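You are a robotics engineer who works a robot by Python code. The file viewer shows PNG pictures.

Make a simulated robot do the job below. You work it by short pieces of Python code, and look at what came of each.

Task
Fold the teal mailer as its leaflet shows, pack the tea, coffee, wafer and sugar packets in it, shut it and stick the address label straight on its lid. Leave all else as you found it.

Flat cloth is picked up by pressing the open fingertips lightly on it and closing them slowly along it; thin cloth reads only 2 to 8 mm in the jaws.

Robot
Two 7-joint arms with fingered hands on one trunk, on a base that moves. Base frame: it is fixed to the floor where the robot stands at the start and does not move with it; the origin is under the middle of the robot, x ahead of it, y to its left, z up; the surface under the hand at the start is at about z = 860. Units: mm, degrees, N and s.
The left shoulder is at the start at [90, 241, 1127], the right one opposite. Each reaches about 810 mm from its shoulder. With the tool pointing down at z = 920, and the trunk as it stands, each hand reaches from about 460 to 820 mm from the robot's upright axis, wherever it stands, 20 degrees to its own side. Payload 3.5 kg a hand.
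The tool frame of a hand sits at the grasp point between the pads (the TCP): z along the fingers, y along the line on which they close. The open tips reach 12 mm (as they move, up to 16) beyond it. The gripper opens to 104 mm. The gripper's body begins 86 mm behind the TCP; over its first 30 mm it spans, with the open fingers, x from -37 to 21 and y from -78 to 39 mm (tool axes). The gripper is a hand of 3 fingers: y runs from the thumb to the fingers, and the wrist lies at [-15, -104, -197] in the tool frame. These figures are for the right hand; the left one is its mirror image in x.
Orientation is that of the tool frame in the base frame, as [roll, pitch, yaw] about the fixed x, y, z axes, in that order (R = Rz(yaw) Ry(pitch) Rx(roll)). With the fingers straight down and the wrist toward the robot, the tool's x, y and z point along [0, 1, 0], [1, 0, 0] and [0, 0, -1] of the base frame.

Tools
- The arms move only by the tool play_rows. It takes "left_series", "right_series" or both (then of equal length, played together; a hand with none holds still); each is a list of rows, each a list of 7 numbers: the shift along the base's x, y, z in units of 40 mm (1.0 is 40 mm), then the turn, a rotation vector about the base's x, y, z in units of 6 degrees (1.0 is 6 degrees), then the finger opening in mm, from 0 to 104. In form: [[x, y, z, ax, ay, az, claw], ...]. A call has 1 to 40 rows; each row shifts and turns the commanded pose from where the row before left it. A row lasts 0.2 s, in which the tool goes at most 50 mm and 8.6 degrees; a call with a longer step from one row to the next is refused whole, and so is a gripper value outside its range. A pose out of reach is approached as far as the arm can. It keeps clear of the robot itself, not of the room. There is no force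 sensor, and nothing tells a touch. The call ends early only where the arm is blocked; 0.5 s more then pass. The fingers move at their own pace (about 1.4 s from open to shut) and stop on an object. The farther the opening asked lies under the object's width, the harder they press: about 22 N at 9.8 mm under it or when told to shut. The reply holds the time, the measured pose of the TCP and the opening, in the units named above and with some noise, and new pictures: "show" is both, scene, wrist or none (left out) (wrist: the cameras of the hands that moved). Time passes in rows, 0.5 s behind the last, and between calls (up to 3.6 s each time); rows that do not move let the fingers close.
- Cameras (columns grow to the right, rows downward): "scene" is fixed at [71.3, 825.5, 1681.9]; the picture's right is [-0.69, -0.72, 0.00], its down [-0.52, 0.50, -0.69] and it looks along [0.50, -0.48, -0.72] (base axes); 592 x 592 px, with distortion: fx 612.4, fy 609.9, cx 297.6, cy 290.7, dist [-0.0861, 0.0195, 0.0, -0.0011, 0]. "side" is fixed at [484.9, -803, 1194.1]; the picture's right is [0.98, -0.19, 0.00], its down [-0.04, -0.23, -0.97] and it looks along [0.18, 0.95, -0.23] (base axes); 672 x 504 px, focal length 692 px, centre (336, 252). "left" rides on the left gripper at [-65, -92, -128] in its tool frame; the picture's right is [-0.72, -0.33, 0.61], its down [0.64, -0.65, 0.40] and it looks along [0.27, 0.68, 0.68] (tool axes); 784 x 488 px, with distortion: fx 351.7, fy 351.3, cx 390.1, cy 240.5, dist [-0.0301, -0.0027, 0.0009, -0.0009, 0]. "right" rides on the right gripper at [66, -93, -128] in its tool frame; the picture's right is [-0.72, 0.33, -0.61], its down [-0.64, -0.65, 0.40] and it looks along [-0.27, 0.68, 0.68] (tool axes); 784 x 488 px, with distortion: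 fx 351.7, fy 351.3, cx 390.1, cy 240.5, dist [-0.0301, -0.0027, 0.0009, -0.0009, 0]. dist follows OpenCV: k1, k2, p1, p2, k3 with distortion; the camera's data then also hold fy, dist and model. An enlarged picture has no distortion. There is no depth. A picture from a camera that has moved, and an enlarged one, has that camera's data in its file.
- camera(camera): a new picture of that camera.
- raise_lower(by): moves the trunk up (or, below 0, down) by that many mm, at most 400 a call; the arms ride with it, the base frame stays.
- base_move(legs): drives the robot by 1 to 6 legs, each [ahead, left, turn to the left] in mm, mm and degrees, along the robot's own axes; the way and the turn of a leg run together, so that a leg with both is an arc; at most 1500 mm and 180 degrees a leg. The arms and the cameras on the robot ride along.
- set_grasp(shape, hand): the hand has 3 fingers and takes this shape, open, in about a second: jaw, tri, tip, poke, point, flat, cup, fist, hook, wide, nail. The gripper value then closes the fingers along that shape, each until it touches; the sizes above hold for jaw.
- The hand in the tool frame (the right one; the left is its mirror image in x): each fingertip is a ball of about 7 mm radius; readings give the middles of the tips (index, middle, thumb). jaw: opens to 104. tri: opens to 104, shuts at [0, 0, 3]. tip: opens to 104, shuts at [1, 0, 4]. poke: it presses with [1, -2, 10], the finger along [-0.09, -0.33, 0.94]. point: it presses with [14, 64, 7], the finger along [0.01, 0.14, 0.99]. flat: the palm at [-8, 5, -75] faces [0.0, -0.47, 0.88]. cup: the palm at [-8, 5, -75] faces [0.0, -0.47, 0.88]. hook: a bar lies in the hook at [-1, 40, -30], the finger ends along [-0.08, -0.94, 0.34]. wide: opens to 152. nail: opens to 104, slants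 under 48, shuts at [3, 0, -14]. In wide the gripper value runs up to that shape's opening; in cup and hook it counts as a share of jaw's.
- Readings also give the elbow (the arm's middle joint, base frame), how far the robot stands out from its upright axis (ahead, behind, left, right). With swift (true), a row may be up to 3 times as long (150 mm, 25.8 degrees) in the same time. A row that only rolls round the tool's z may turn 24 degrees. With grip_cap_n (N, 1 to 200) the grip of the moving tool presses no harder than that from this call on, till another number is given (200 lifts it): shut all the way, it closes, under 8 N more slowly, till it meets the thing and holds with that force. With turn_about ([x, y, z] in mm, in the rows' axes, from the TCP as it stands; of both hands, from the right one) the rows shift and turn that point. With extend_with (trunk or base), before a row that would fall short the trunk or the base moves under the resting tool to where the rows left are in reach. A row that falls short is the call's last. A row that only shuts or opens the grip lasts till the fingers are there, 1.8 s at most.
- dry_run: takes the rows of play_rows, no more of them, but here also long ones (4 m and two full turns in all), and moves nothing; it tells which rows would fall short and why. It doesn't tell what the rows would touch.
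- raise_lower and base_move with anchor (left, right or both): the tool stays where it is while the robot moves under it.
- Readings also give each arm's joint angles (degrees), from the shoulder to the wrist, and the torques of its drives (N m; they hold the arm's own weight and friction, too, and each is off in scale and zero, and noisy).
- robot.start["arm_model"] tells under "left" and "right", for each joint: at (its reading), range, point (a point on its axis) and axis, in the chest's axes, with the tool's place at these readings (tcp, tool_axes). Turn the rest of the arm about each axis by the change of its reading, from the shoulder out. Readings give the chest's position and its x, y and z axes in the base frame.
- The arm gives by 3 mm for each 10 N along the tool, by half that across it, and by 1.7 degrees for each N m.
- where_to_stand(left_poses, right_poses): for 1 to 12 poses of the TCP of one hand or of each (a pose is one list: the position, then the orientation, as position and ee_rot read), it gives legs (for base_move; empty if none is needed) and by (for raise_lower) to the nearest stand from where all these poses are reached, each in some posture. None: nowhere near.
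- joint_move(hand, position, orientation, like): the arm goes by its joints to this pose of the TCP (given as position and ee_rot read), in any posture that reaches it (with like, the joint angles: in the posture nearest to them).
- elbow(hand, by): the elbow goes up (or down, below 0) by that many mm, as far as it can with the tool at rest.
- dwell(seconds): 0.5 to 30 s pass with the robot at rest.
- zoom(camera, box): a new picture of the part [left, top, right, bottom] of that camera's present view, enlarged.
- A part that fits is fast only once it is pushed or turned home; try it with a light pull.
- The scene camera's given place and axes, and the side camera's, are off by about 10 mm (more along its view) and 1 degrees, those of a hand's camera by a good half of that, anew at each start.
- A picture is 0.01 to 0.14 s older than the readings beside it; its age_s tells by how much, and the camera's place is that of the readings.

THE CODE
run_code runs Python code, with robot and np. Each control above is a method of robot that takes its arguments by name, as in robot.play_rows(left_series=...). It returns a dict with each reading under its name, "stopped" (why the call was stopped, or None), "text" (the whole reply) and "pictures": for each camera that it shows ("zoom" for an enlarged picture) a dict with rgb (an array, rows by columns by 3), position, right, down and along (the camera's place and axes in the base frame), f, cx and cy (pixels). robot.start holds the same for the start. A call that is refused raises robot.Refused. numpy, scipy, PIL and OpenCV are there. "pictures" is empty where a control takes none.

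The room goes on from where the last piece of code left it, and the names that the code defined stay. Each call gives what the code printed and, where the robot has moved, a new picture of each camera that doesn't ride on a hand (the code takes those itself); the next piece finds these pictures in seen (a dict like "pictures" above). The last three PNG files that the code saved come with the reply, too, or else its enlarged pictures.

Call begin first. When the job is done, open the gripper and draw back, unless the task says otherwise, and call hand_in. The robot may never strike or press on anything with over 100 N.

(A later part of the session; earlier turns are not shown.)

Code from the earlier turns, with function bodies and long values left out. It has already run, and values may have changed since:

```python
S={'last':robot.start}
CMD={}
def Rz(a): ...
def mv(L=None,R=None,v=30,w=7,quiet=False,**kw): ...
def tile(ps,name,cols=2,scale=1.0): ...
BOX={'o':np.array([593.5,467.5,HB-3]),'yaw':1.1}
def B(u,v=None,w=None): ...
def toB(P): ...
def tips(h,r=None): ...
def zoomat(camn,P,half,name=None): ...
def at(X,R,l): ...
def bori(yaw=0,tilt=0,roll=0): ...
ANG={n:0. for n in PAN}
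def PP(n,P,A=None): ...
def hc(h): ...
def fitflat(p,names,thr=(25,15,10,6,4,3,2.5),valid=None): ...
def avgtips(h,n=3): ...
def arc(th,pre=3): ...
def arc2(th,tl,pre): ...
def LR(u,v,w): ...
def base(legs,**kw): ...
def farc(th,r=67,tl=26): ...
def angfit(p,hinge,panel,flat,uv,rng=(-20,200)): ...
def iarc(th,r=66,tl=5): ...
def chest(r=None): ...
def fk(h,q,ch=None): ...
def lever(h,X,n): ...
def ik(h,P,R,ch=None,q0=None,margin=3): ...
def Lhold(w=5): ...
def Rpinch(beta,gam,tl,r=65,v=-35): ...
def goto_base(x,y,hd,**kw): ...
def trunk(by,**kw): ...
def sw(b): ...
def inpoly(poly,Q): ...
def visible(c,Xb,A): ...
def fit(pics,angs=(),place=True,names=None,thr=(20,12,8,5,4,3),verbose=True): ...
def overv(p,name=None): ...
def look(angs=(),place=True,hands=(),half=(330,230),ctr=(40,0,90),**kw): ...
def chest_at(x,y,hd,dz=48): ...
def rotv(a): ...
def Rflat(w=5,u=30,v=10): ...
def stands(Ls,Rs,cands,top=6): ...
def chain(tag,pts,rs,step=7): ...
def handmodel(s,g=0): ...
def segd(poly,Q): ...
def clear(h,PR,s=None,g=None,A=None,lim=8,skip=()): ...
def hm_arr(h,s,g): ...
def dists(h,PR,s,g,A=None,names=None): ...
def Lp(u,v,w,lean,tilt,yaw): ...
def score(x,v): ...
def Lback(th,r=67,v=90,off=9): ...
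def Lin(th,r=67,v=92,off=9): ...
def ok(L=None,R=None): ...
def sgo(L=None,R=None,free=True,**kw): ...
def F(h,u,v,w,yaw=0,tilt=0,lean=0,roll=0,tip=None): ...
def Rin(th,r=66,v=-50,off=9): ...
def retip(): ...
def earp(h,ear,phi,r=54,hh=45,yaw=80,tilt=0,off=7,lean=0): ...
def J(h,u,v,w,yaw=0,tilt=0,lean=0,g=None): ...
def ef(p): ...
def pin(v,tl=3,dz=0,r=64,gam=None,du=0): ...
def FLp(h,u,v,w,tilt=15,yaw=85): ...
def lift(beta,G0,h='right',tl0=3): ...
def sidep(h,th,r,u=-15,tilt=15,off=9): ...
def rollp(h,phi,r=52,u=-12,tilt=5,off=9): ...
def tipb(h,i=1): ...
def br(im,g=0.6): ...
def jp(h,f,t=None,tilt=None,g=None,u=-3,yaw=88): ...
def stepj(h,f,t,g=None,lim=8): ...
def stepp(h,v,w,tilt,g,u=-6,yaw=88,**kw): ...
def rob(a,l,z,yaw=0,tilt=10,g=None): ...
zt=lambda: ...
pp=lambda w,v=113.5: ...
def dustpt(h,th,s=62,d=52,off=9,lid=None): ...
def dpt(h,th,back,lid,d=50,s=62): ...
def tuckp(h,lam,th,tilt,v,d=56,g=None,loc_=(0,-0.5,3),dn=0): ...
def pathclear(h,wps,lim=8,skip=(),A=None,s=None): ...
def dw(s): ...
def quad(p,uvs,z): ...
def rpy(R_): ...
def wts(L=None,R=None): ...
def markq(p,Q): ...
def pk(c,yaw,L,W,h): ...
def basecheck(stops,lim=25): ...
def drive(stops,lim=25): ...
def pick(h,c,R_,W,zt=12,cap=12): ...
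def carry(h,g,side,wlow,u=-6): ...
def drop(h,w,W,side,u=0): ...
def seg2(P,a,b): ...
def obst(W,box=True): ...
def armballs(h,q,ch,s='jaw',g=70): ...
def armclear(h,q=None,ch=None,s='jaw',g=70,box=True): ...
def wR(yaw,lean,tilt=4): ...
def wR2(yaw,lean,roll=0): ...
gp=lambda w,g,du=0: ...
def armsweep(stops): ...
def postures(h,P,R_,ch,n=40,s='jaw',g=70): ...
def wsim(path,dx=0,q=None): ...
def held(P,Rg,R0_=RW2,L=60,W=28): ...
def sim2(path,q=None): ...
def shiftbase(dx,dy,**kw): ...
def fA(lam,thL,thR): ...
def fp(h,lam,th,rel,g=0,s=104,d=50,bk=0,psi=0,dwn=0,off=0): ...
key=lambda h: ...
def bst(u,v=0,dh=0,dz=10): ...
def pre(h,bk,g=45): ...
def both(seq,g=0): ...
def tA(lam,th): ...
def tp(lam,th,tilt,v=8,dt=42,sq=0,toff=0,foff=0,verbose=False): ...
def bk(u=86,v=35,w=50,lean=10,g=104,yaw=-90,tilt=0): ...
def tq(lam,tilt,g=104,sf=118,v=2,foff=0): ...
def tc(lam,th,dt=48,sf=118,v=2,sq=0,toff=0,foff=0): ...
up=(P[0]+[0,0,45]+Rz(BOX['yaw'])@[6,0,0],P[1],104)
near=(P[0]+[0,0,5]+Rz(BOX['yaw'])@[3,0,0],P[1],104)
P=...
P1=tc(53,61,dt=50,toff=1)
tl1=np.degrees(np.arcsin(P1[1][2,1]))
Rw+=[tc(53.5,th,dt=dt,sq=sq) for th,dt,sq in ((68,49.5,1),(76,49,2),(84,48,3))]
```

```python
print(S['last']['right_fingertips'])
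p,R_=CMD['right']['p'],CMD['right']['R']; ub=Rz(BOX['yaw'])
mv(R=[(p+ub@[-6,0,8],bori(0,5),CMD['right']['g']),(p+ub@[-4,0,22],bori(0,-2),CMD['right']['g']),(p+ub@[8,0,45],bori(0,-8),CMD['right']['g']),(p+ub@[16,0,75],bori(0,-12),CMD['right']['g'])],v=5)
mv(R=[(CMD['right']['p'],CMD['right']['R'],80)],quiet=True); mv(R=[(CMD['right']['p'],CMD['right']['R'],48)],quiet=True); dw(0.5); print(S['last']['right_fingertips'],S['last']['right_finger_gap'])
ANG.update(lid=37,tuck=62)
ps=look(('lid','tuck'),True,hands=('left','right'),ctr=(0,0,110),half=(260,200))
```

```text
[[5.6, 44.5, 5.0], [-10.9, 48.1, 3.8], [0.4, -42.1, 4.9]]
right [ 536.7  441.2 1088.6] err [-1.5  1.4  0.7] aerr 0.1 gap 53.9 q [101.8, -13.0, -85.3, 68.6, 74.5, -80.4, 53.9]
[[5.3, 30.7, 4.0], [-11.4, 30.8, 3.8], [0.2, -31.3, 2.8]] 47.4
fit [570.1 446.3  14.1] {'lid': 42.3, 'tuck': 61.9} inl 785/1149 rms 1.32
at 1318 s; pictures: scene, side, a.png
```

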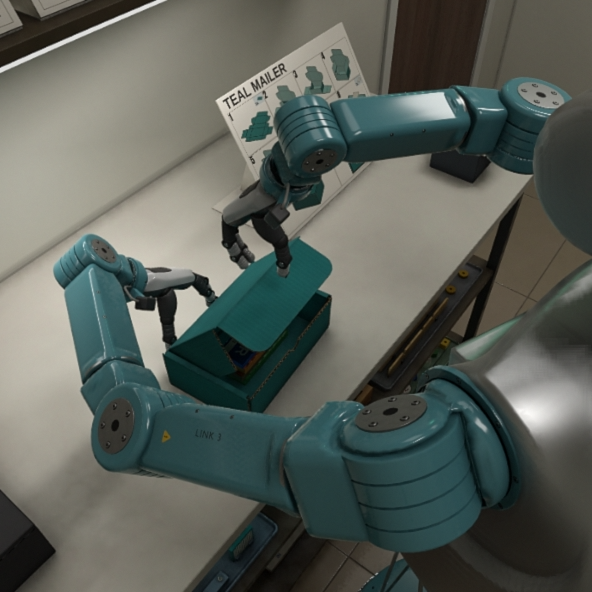

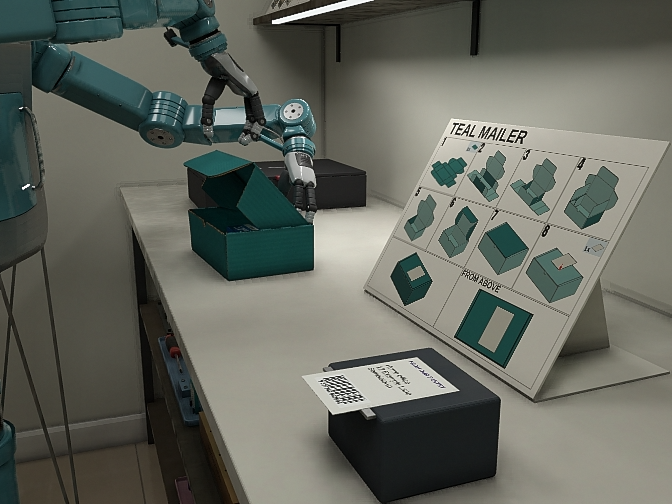

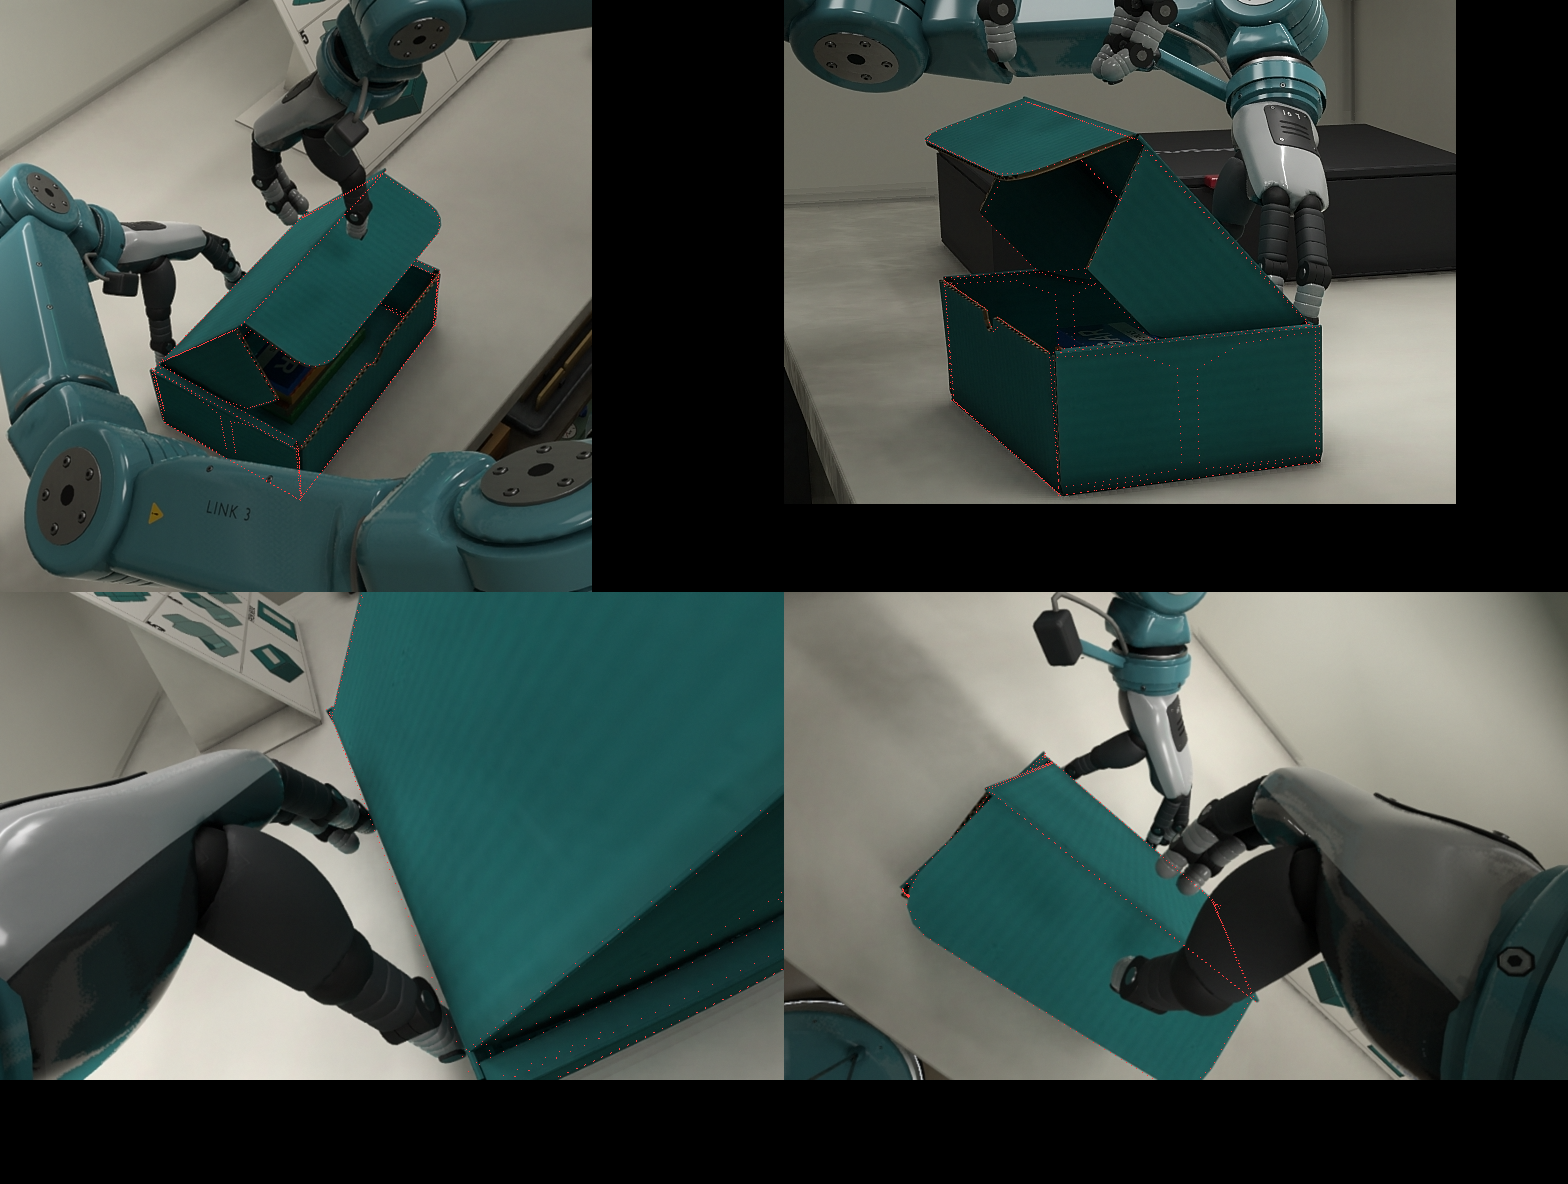

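```python
def tr(lam,th,sf=118,v=2,L=62,verbose=False,foff=0):
    A=tA(lam,th); Fb=PP('lid',[155.5+sf,v,1.5-8.5-foff],A); ds=np.linspace(5,75,281); T=PP('tuck',np.c_[304.5+ds,0*ds+v,0*ds+1.5-8.7],A)
    i=np.argmin(np.abs(np.linalg.norm(T-Fb,axis=1)-L)); c_=Fb-T[i]; tilt=np.degrees(np.arctan2(c_[2],c_[0])); R_=bori(0,tilt)
    if verbose: print(lam,th,'dt %.1f tilt %.1f'%(ds[i],tilt),'thumb',T[i].round(1),'fing',Fb.round(1),'tip',PP('tuck',[377,0,0],A).round(1))
    return (at(B((T[i]+Fb)/2),R_,[0,-0.25,3.3]),R_,48)
sq=[(42,62,122),(47,62,121),(52,63,120),(54,68,119),(54,75,118),(54,82,118),(54,89,117),(54,95,117),(54,101,116)]
Rw=[tr(*x_,verbose=True) for x_ in sq]
for x_ in ((55,107,116),(62,108,116),(68,106,116)): P=tr(*x_,verbose=True); print(clear('right',P[:2],g=48,A=tA(*x_[:2]),lim=5))
up=(Rw[0][0]+[0,0,10],Rw[0][1],48)
sgo(R=[up],v=12,quiet=True); sgo(R=Rw,v=4,w=3)
ANG.update(lid=53,tuck=97)
ps=look(('lid','tuck'),True,hands=('left','right'),ctr=(0,0,110),half=(260,200)); print(np.round(toB(tips('right')),1).tolist(),S['last']['right_fingertips'])
```

```text
42 62 dt 34.8 tilt -13.5 thumb [-58.7   2.  191.3] fing [  1.5   2.  176.9] tip [-93.6   0.  175.1]
47 62 dt 34.0 tilt -9.3 thumb [-67.2   2.  179.3] fing [ -5.9   2.  169.2] tip [-101.2    0.   159.9]
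52 63 dt 33.2 tilt -4.6 thumb [-74.4   2.  166.1] fing [-12.6   2.  161.1] tip [-107.    0.  143.]
54 68 dt 33.2 tilt -0.5 thumb [-76.6   2.  157.8] fing [-14.5   2.  157.3] tip [-106.     0.   130.9]
54 75 dt 34.0 tilt 3.0 thumb [-75.7   2.  153.4] fing [-13.7   2.  156.7] tip [-101.1    0.   123.6]
54 82 dt 36.0 tilt 7.9 thumb [-75.    2.  148.2] fing [-13.7   2.  156.7] tip [-95.2   0.  117. ]
54 89 dt 37.8 tilt 12.1 thumb [-73.4   2.  143.2] fing [-12.9   2.  156.1] tip [-88.6   0.  111.1]
54 95 dt 40.5 tilt 17.2 thumb [-72.1   2.  137.8] fing [-12.9   2.  156.1] tip [-82.4   0.  106.7]
54 101 dt 43.0 tilt 21.5 thumb [-69.8   2.  132.8] fing [-12.1   2.  155.6] tip [-75.8   0.  103. ]
55 107 dt 46.5 tilt 28.5 thumb [-67.9   2.  124.4] fing [-13.4   2.  154. ] tip [-69.1   0.   97.5]
Mtip-lid:-1 Itip-lid:-1 Ttip-tuck:0 idx-lid:2
62 108 dt 47.0 tilt 36.4 thumb [-71.5   2.  105.7] fing [-21.7   2.  142.5] tip [-68.9   0.   79.3]
Mtip-lid:-1 Itip-lid:-1 Ttip-tuck:0 idx-lid:2
68 106 dt 45.8 tilt 40.3 thumb [-74.8   2.   91.7] fing [-27.6   2.  131.8] tip [-70.4   0.   64.4]
Mtip-lid:-1 Itip-lid:-1 Ttip-tuck:0 idx-lid:2
right [ 528.8  439.6 1009.8] err [-0.1  1.6  1.5] aerr 0.6 gap 48.1 q [83.1, -0.8, -95.3, 103.2, 18.8, -76.5, 84.2]
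fit [573.7 445.3  13.8] {'lid': 58.2, 'tuck': 90.0} inl 652/1028 rms 1.19
[[-15.0, 10.9, 156.3], [-14.7, -5.8, 156.4], [-73.1, 5.1, 134.8]] [[5.3, 30.7, 4.0], [-11.4, 30.8, 3.8], [0.2, -31.3, 2.8]]
at 1324 s; pictures: scene, side, a.png
```

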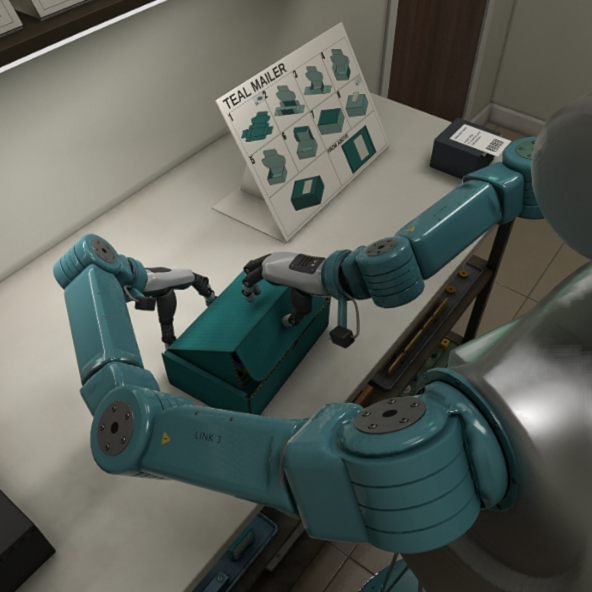

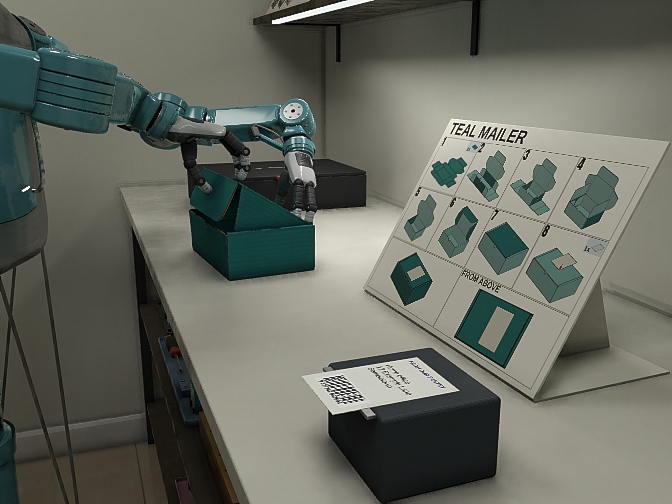

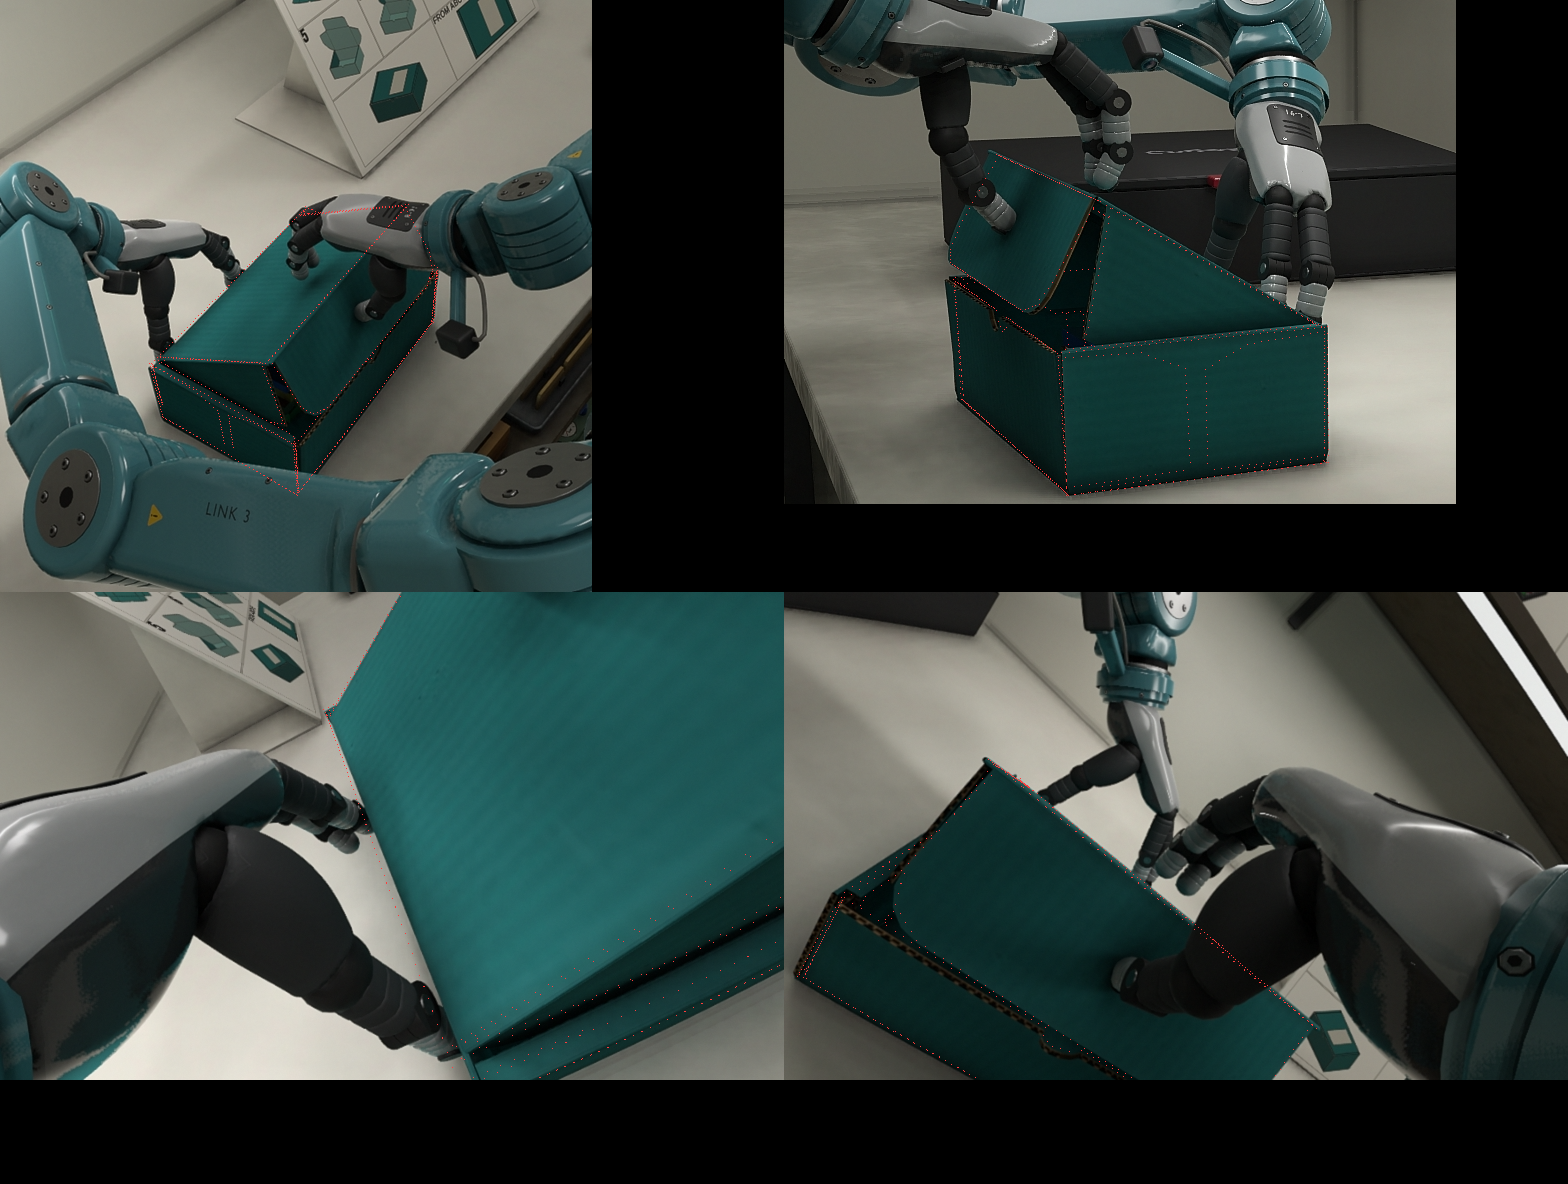

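```python
def Tb(lam,th,d=33): return PP('tuck',[304.5+d,0,1.5-8.7],tA(lam,th))
def tstep(l0,t0,l1,t1,dtilt,n=4,d=33):
    p,R_=CMD['right']['p'],CMD['right']['R']; lo=np.array([0,-31.3,2.8]); T0=p+R_@lo; out=[]
    for k in range(1,n+1):
        s_=k/n; dT=Rz(BOX['yaw'])@(Tb(l0+(l1-l0)*s_,t0+(t1-t0)*s_,d)-Tb(l0,t0,d)); Rk=rotv(-dtilt*s_)@R_
        out.append((at(T0+dT,Rk,lo),Rk,48))
    return out
Rw=tstep(58.2,90,57.5,104,-3); print(np.degrees(np.arcsin(Rw[-1][1][2,1])))
mv(R=Rw,v=3,w=3); ANG.update(lid=57.3,tuck=103)
ps=look(('lid','tuck'),True,hands=('right',),ctr=(-40,0,100),half=(200,130)); print(np.round(toB(tips('right')),1).tolist())
```

```text
18.52185563322293
right [ 534.8  441.8 1003.8] err [-1.7  2.   0.5] aerr 0.5 gap 48.0 q [82.1, -1.8, -93.5, 99.4, 22.1, -75.1, 80.5]
fit [569.1 445.   15. ] {'lid': 58.1, 'tuck': 105.4} inl 634/981 rms 1.09
[[-3.5, 10.8, 148.6], [-3.6, -5.9, 148.8], [-64.8, 5.6, 129.6]]
at 1326 s; pictures: scene, side, a.png
```

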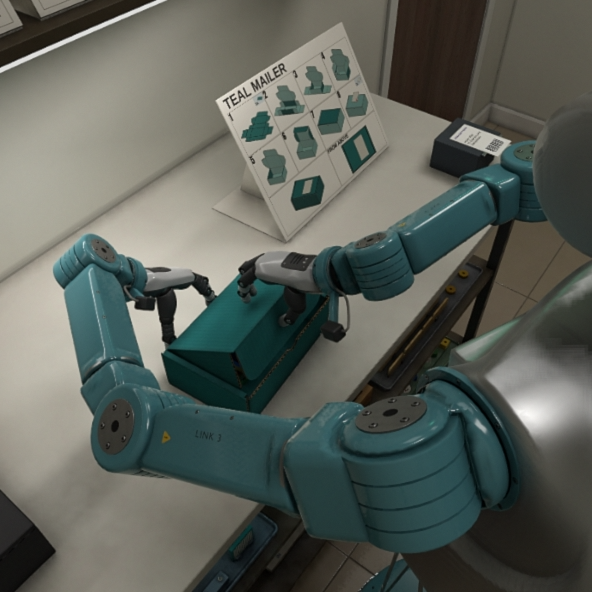

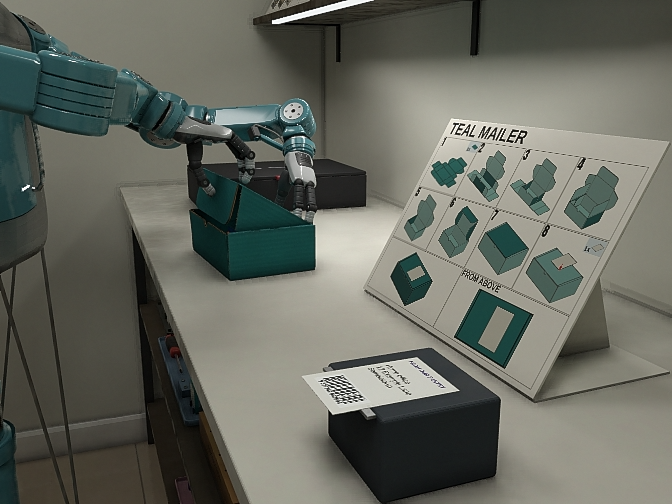

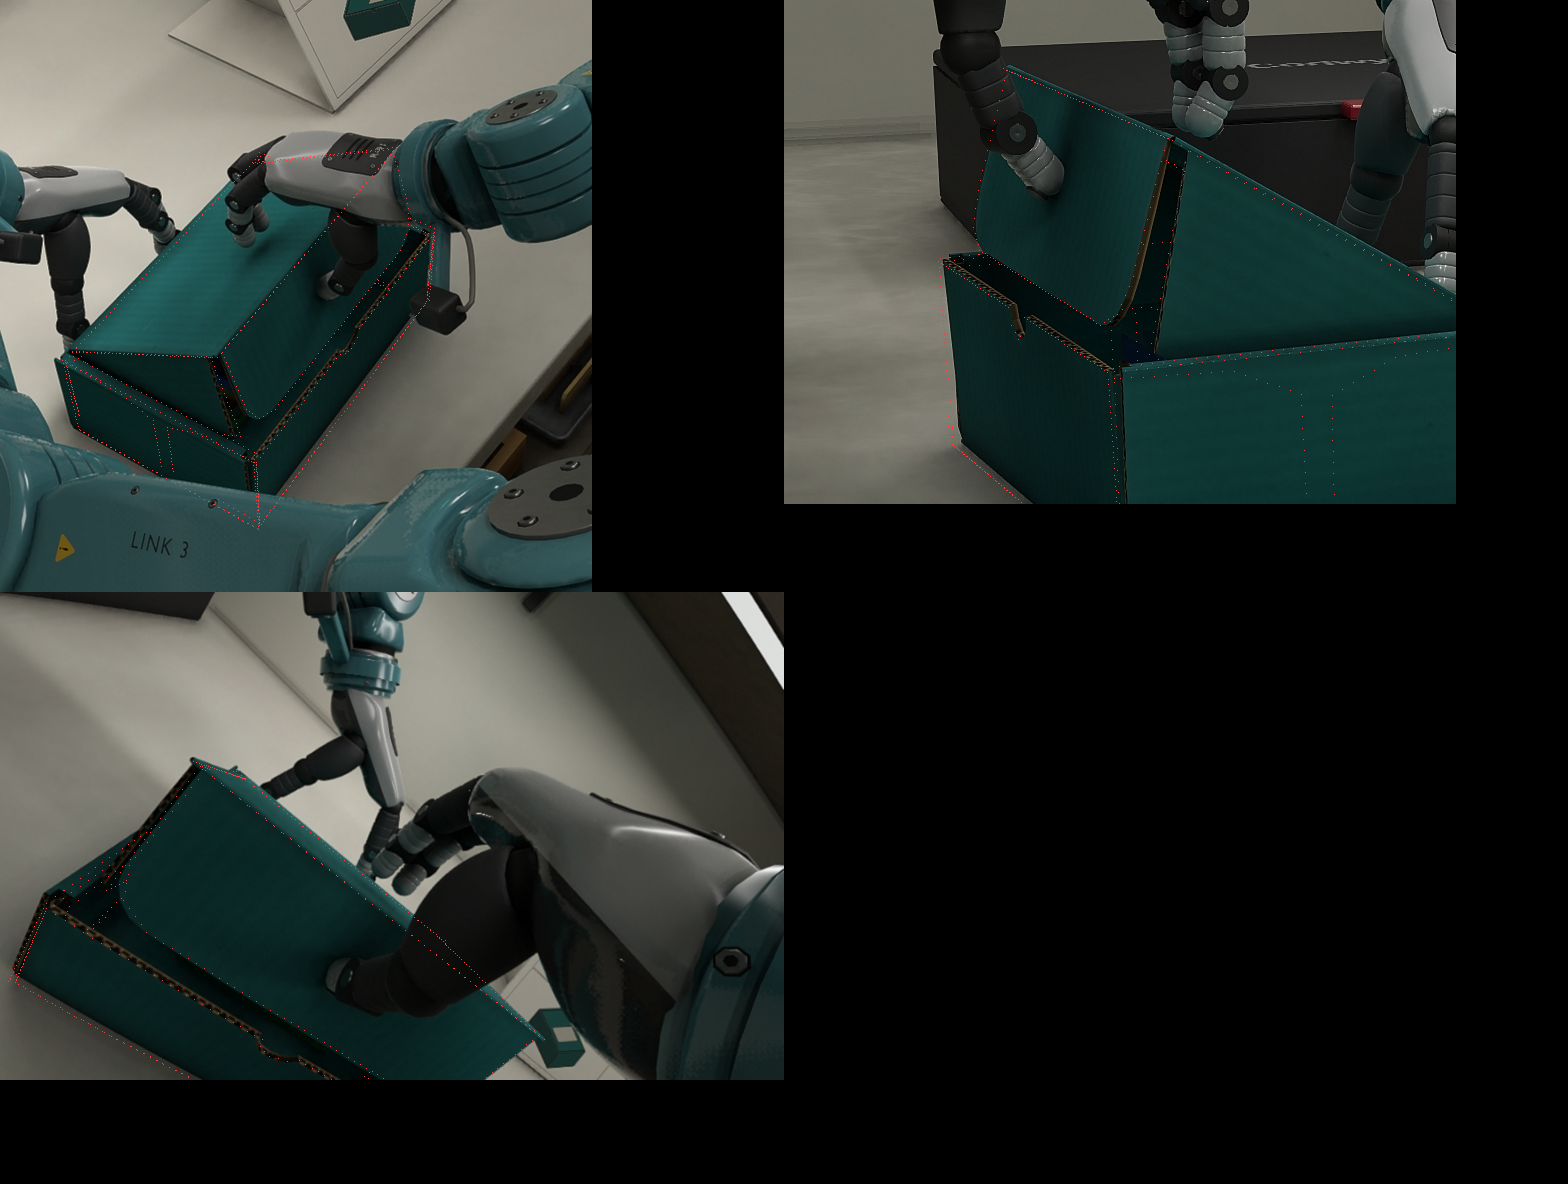

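```python
BOX['yaw']=14; BOX['o'][:2]=[572.5,445.5]
mv(R=tstep(58,104,60.7,104.5,2,n=3),v=3,w=3)
z1=zoomat('side',B(-75,0,90),75); z2=zoomat('scene',B(-75,0,90),110); a=hc('right'); tile([z1,z2,a],'a.png')
```

```text
right [533.5 440.4 999.4] err [-0.6  1.2  2.1] aerr 0.6 gap 47.5 q [80.8, -1.3, -94.7, 100.5, 18.3, -75.4, 82.3]
at 1329 s; pictures: scene, side, a.png
```

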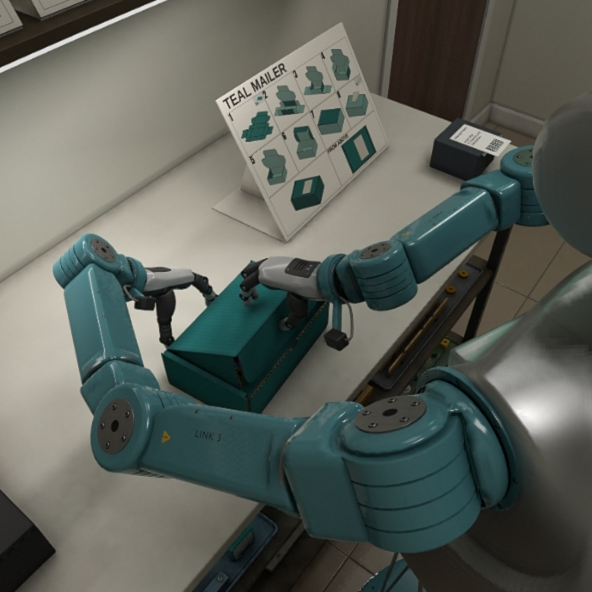

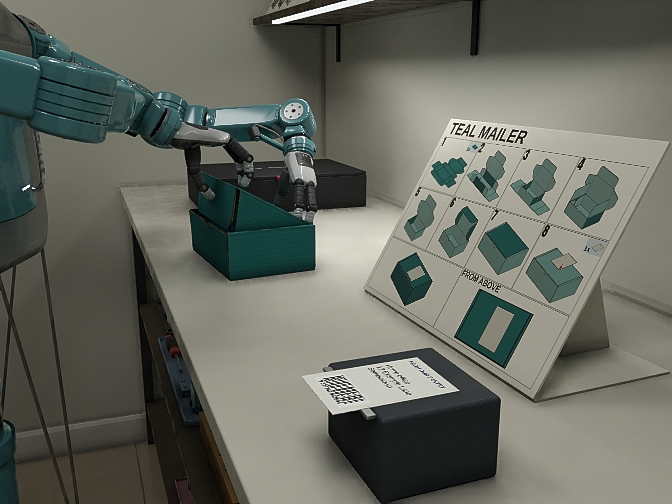

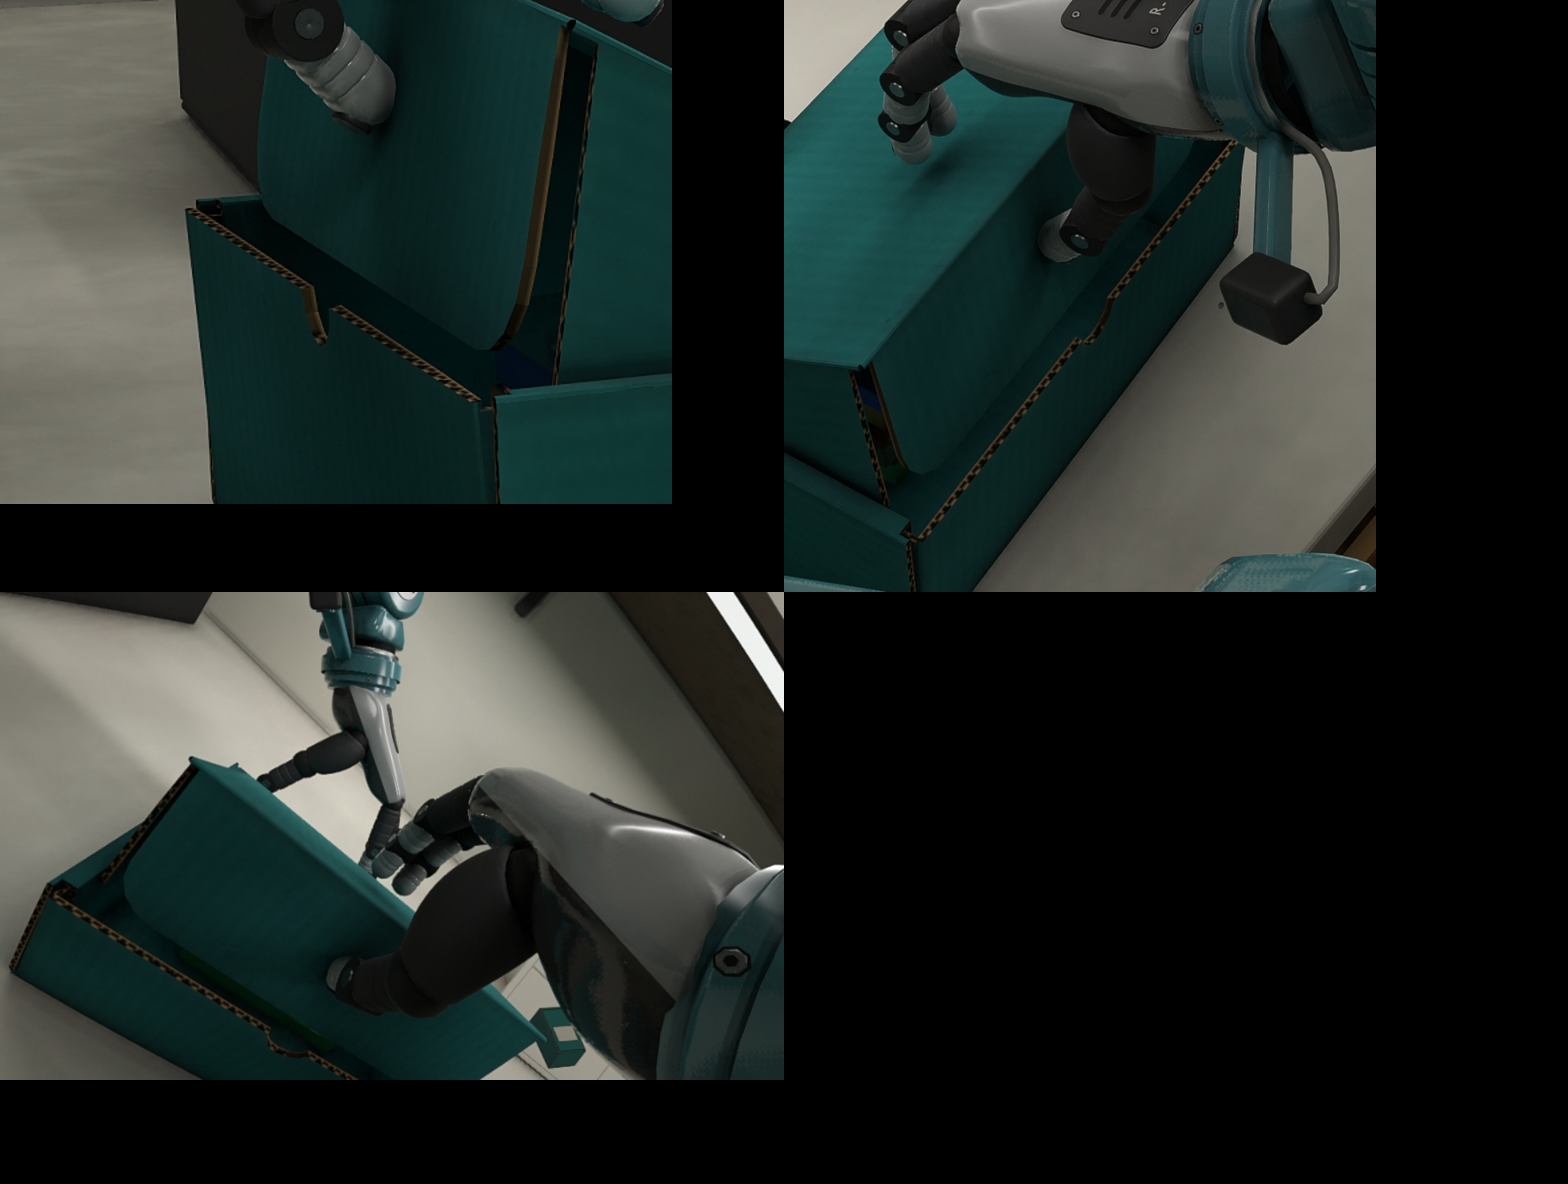

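```python
mv(R=tstep(60.7,104.5,66,102.5,4,n=4),v=4,w=3); mv(R=tstep(66,102.5,72,99,3,n=4),v=4,w=3)
ANG.update(lid=71,tuck=100)
ps=look(('lid','tuck'),False,hands=('right',),ctr=(-40,0,90),half=(200,130)); print(np.round(toB(tips('right')),1).tolist())
```

```text
right [528.2 438.8 985.8] err [-0.6  0.9 -0.2] aerr 0.6 gap 47.0 q [78.2, -0.1, -97.6, 102.8, 10.2, -75.4, 85.7]
right [523.3 437.2 973.2] err [-0.6  0.5  1. ] aerr 0.3 gap 50.1 q [75.7, 0.4, -100.0, 103.6, 3.4, -76.1, 88.5]
fit [572.5 445.5  14. ] {'lid': 70.2, 'tuck': 101.9} inl 282/732 rms 1.19
[[-19.8, 10.0, 123.3], [-19.6, -6.9, 123.6], [-77.6, 3.3, 93.9]]
at 1336 s; pictures: scene, side, a.png
```

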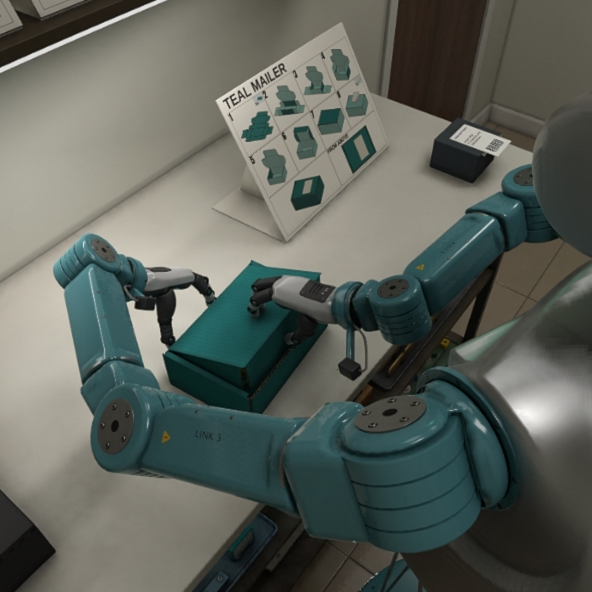

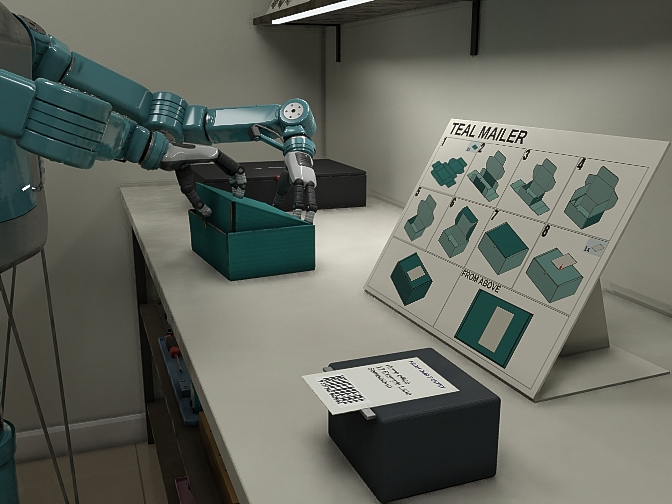

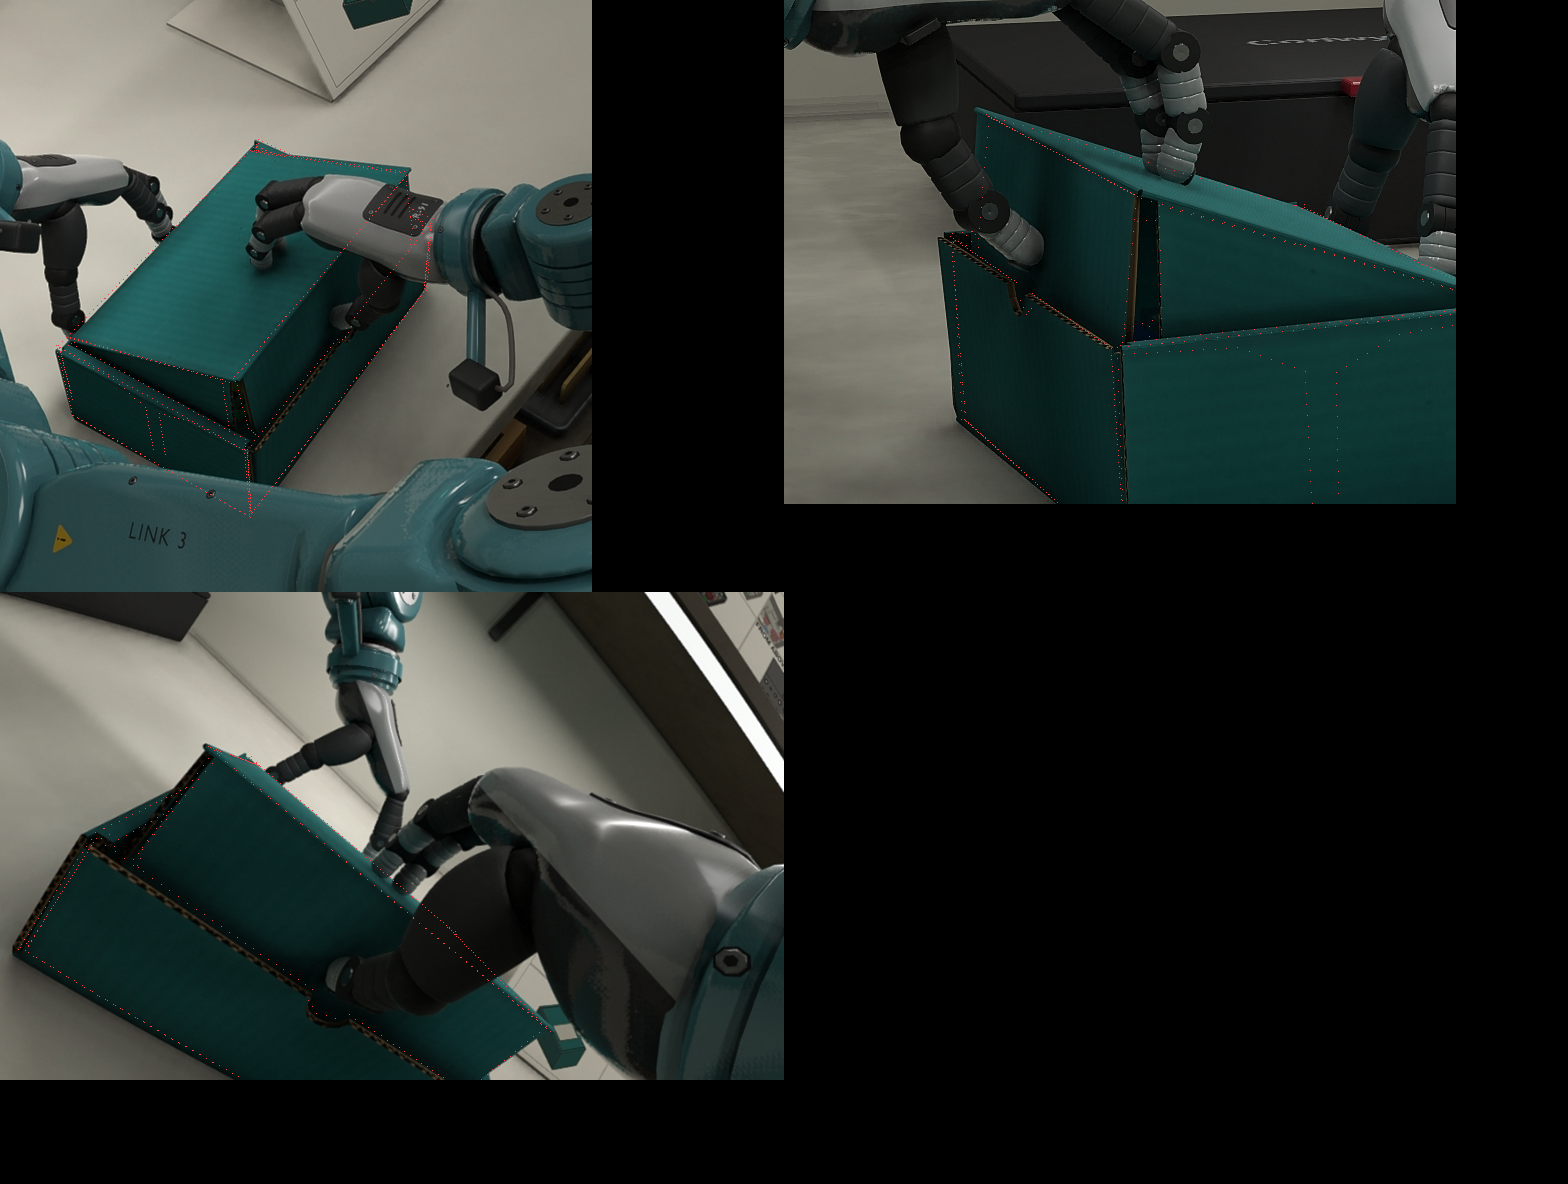

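```python
lf=np.array([0,30.75,3.9]); p,R_=CMD['right']['p'],CMD['right']['R']; F0=toB((p+R_@lf)[None])[0]; print(F0)
H0=np.array([76.5,0,80.5]); r0=F0-H0
def fpress(dl,tilt):
    a_=np.radians(dl); r=np.array([r0[0]*np.cos(a_)-r0[2]*np.sin(a_),r0[1],r0[0]*np.sin(a_)+r0[2]*np.cos(a_)]); Rk=bori(0,tilt)
    return (at(B(H0+r),Rk,lf),Rk,48)
Rw=[fpress(0.5,22),fpress(1.5,15),fpress(3,8),fpress(6,2),fpress(10,-3),fpress(14,-6),fpress(17,-7)]
print([np.round(toB((x[0]+x[1]@lf)[None])[0]).tolist() for x in Rw])
sgo(R=Rw,free=False,v=4,w=3)
ANG.update(lid=87,tuck=92)
ps=look(('lid',),True,hands=('right','left'),ctr=(0,0,70),half=(200,150)); print(np.round(toB(tips('right')),1).tolist())
```

```text
[-20.2   3.3 122. ]
[[-21.0, 3.0, 121.0], [-21.0, 3.0, 119.0], [-22.0, 3.0, 117.0], [-24.0, 3.0, 112.0], [-26.0, 3.0, 105.0], [-27.0, 3.0, 97.0], [-28.0, 3.0, 92.0]]
right [516.2 434.9 959.5] err [ 0.9  0.3 -1. ] aerr 0.5 gap 47.8 q [80.2, -7.3, -87.2, 82.7, 47.9, -77.7, 62.7]
fit [573.6 442.7  14.1] {'lid': 88.4} inl 444/872 rms 1.27
[[-26.5, 12.2, 91.4], [-27.4, -5.7, 90.3], [-90.4, 6.9, 99.3]]
at 1342 s; pictures: scene, side, a.png
```

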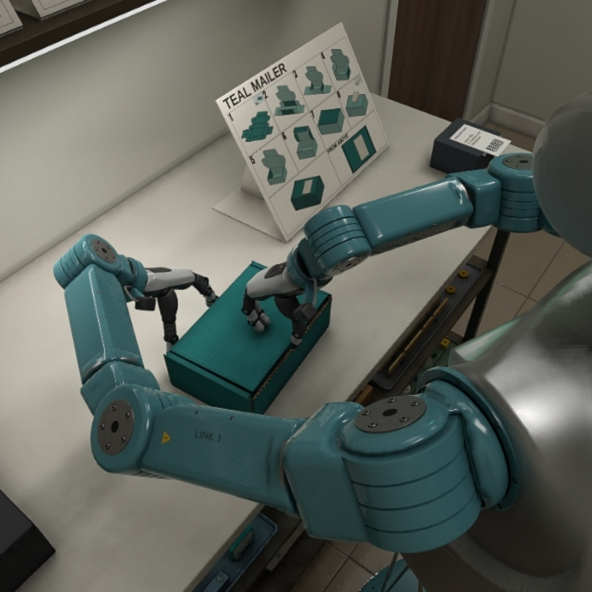

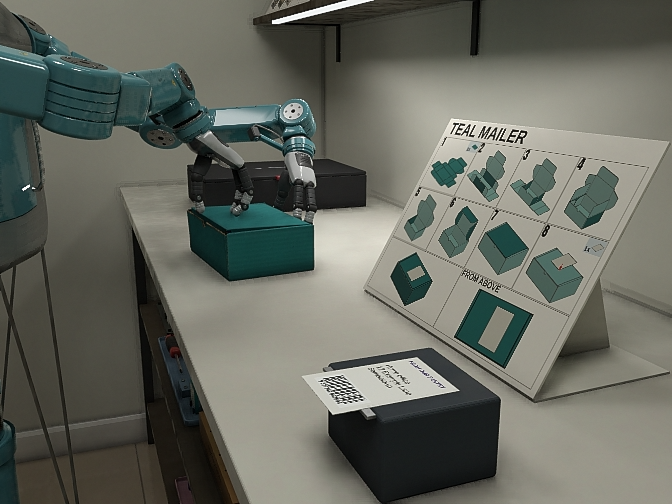

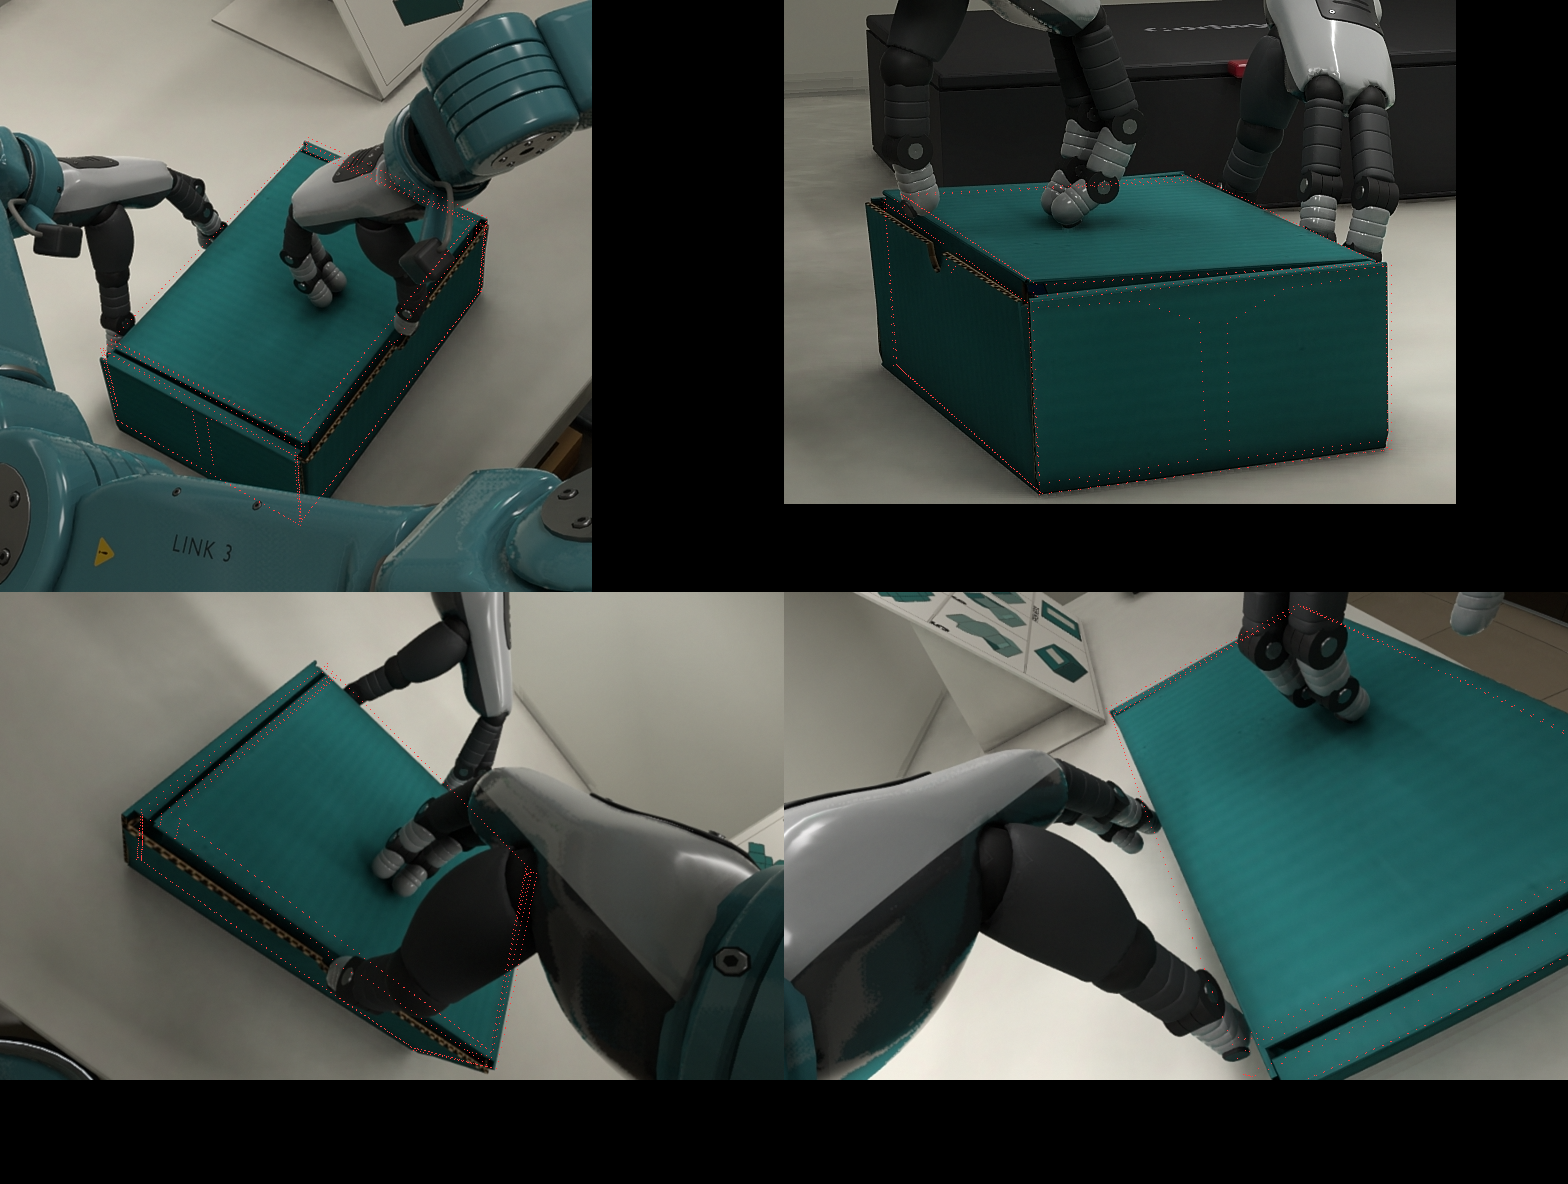

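```python
for dl in (19,21,22.5):
    mv(R=[fpress(dl,-8)],v=3,w=3); print(np.round(toB(tips('right')),1).tolist(),S['last']['right_joint torques'])
z1=zoomat('side',B(-30,0,70),120); z2=zoomat('scene',B(0,0,70),170); a=hc('right'); tile([z1,z2,a],'a.png')
```

```text
right [516.6 433.6 957.6] err [0.5 1.9 0.3] aerr 0.4 gap 47.9 q [80.0, -7.4, -87.2, 81.9, 48.5, -77.7, 61.9]
[[-26.5, 11.0, 89.0], [-27.4, -6.9, 87.9], [-90.3, 5.4, 98.0]] [9.15, -0.97, 3.33, 1.44, -0.17, -0.06, -0.03]
right [515.9 433.3 955.6] err [-0.   1.7  1.9] aerr 0.6 gap 47.7 q [79.7, -7.3, -87.4, 81.9, 48.1, -77.3, 62.0]
[[-27.3, 10.8, 87.1], [-28.1, -7.1, 86.0], [-91.0, 5.3, 95.8]] [8.4, -1.64, 2.71, 1.53, 0.13, 0.03, 0.05]
right [516.5 433.3 955.2] err [0.6 1.7 4.3] aerr 0.8 gap 47.7 q [79.6, -7.2, -87.5, 81.8, 47.9, -77.1, 62.0]
[[-28.9, 10.7, 86.0], [-27.6, -7.3, 85.7], [-90.5, 5.3, 95.3]] [7.54, -1.38, 1.96, 1.39, 0.37, 0.03, 0.02]
at 1345 s; pictures: scene, side, a.png
```

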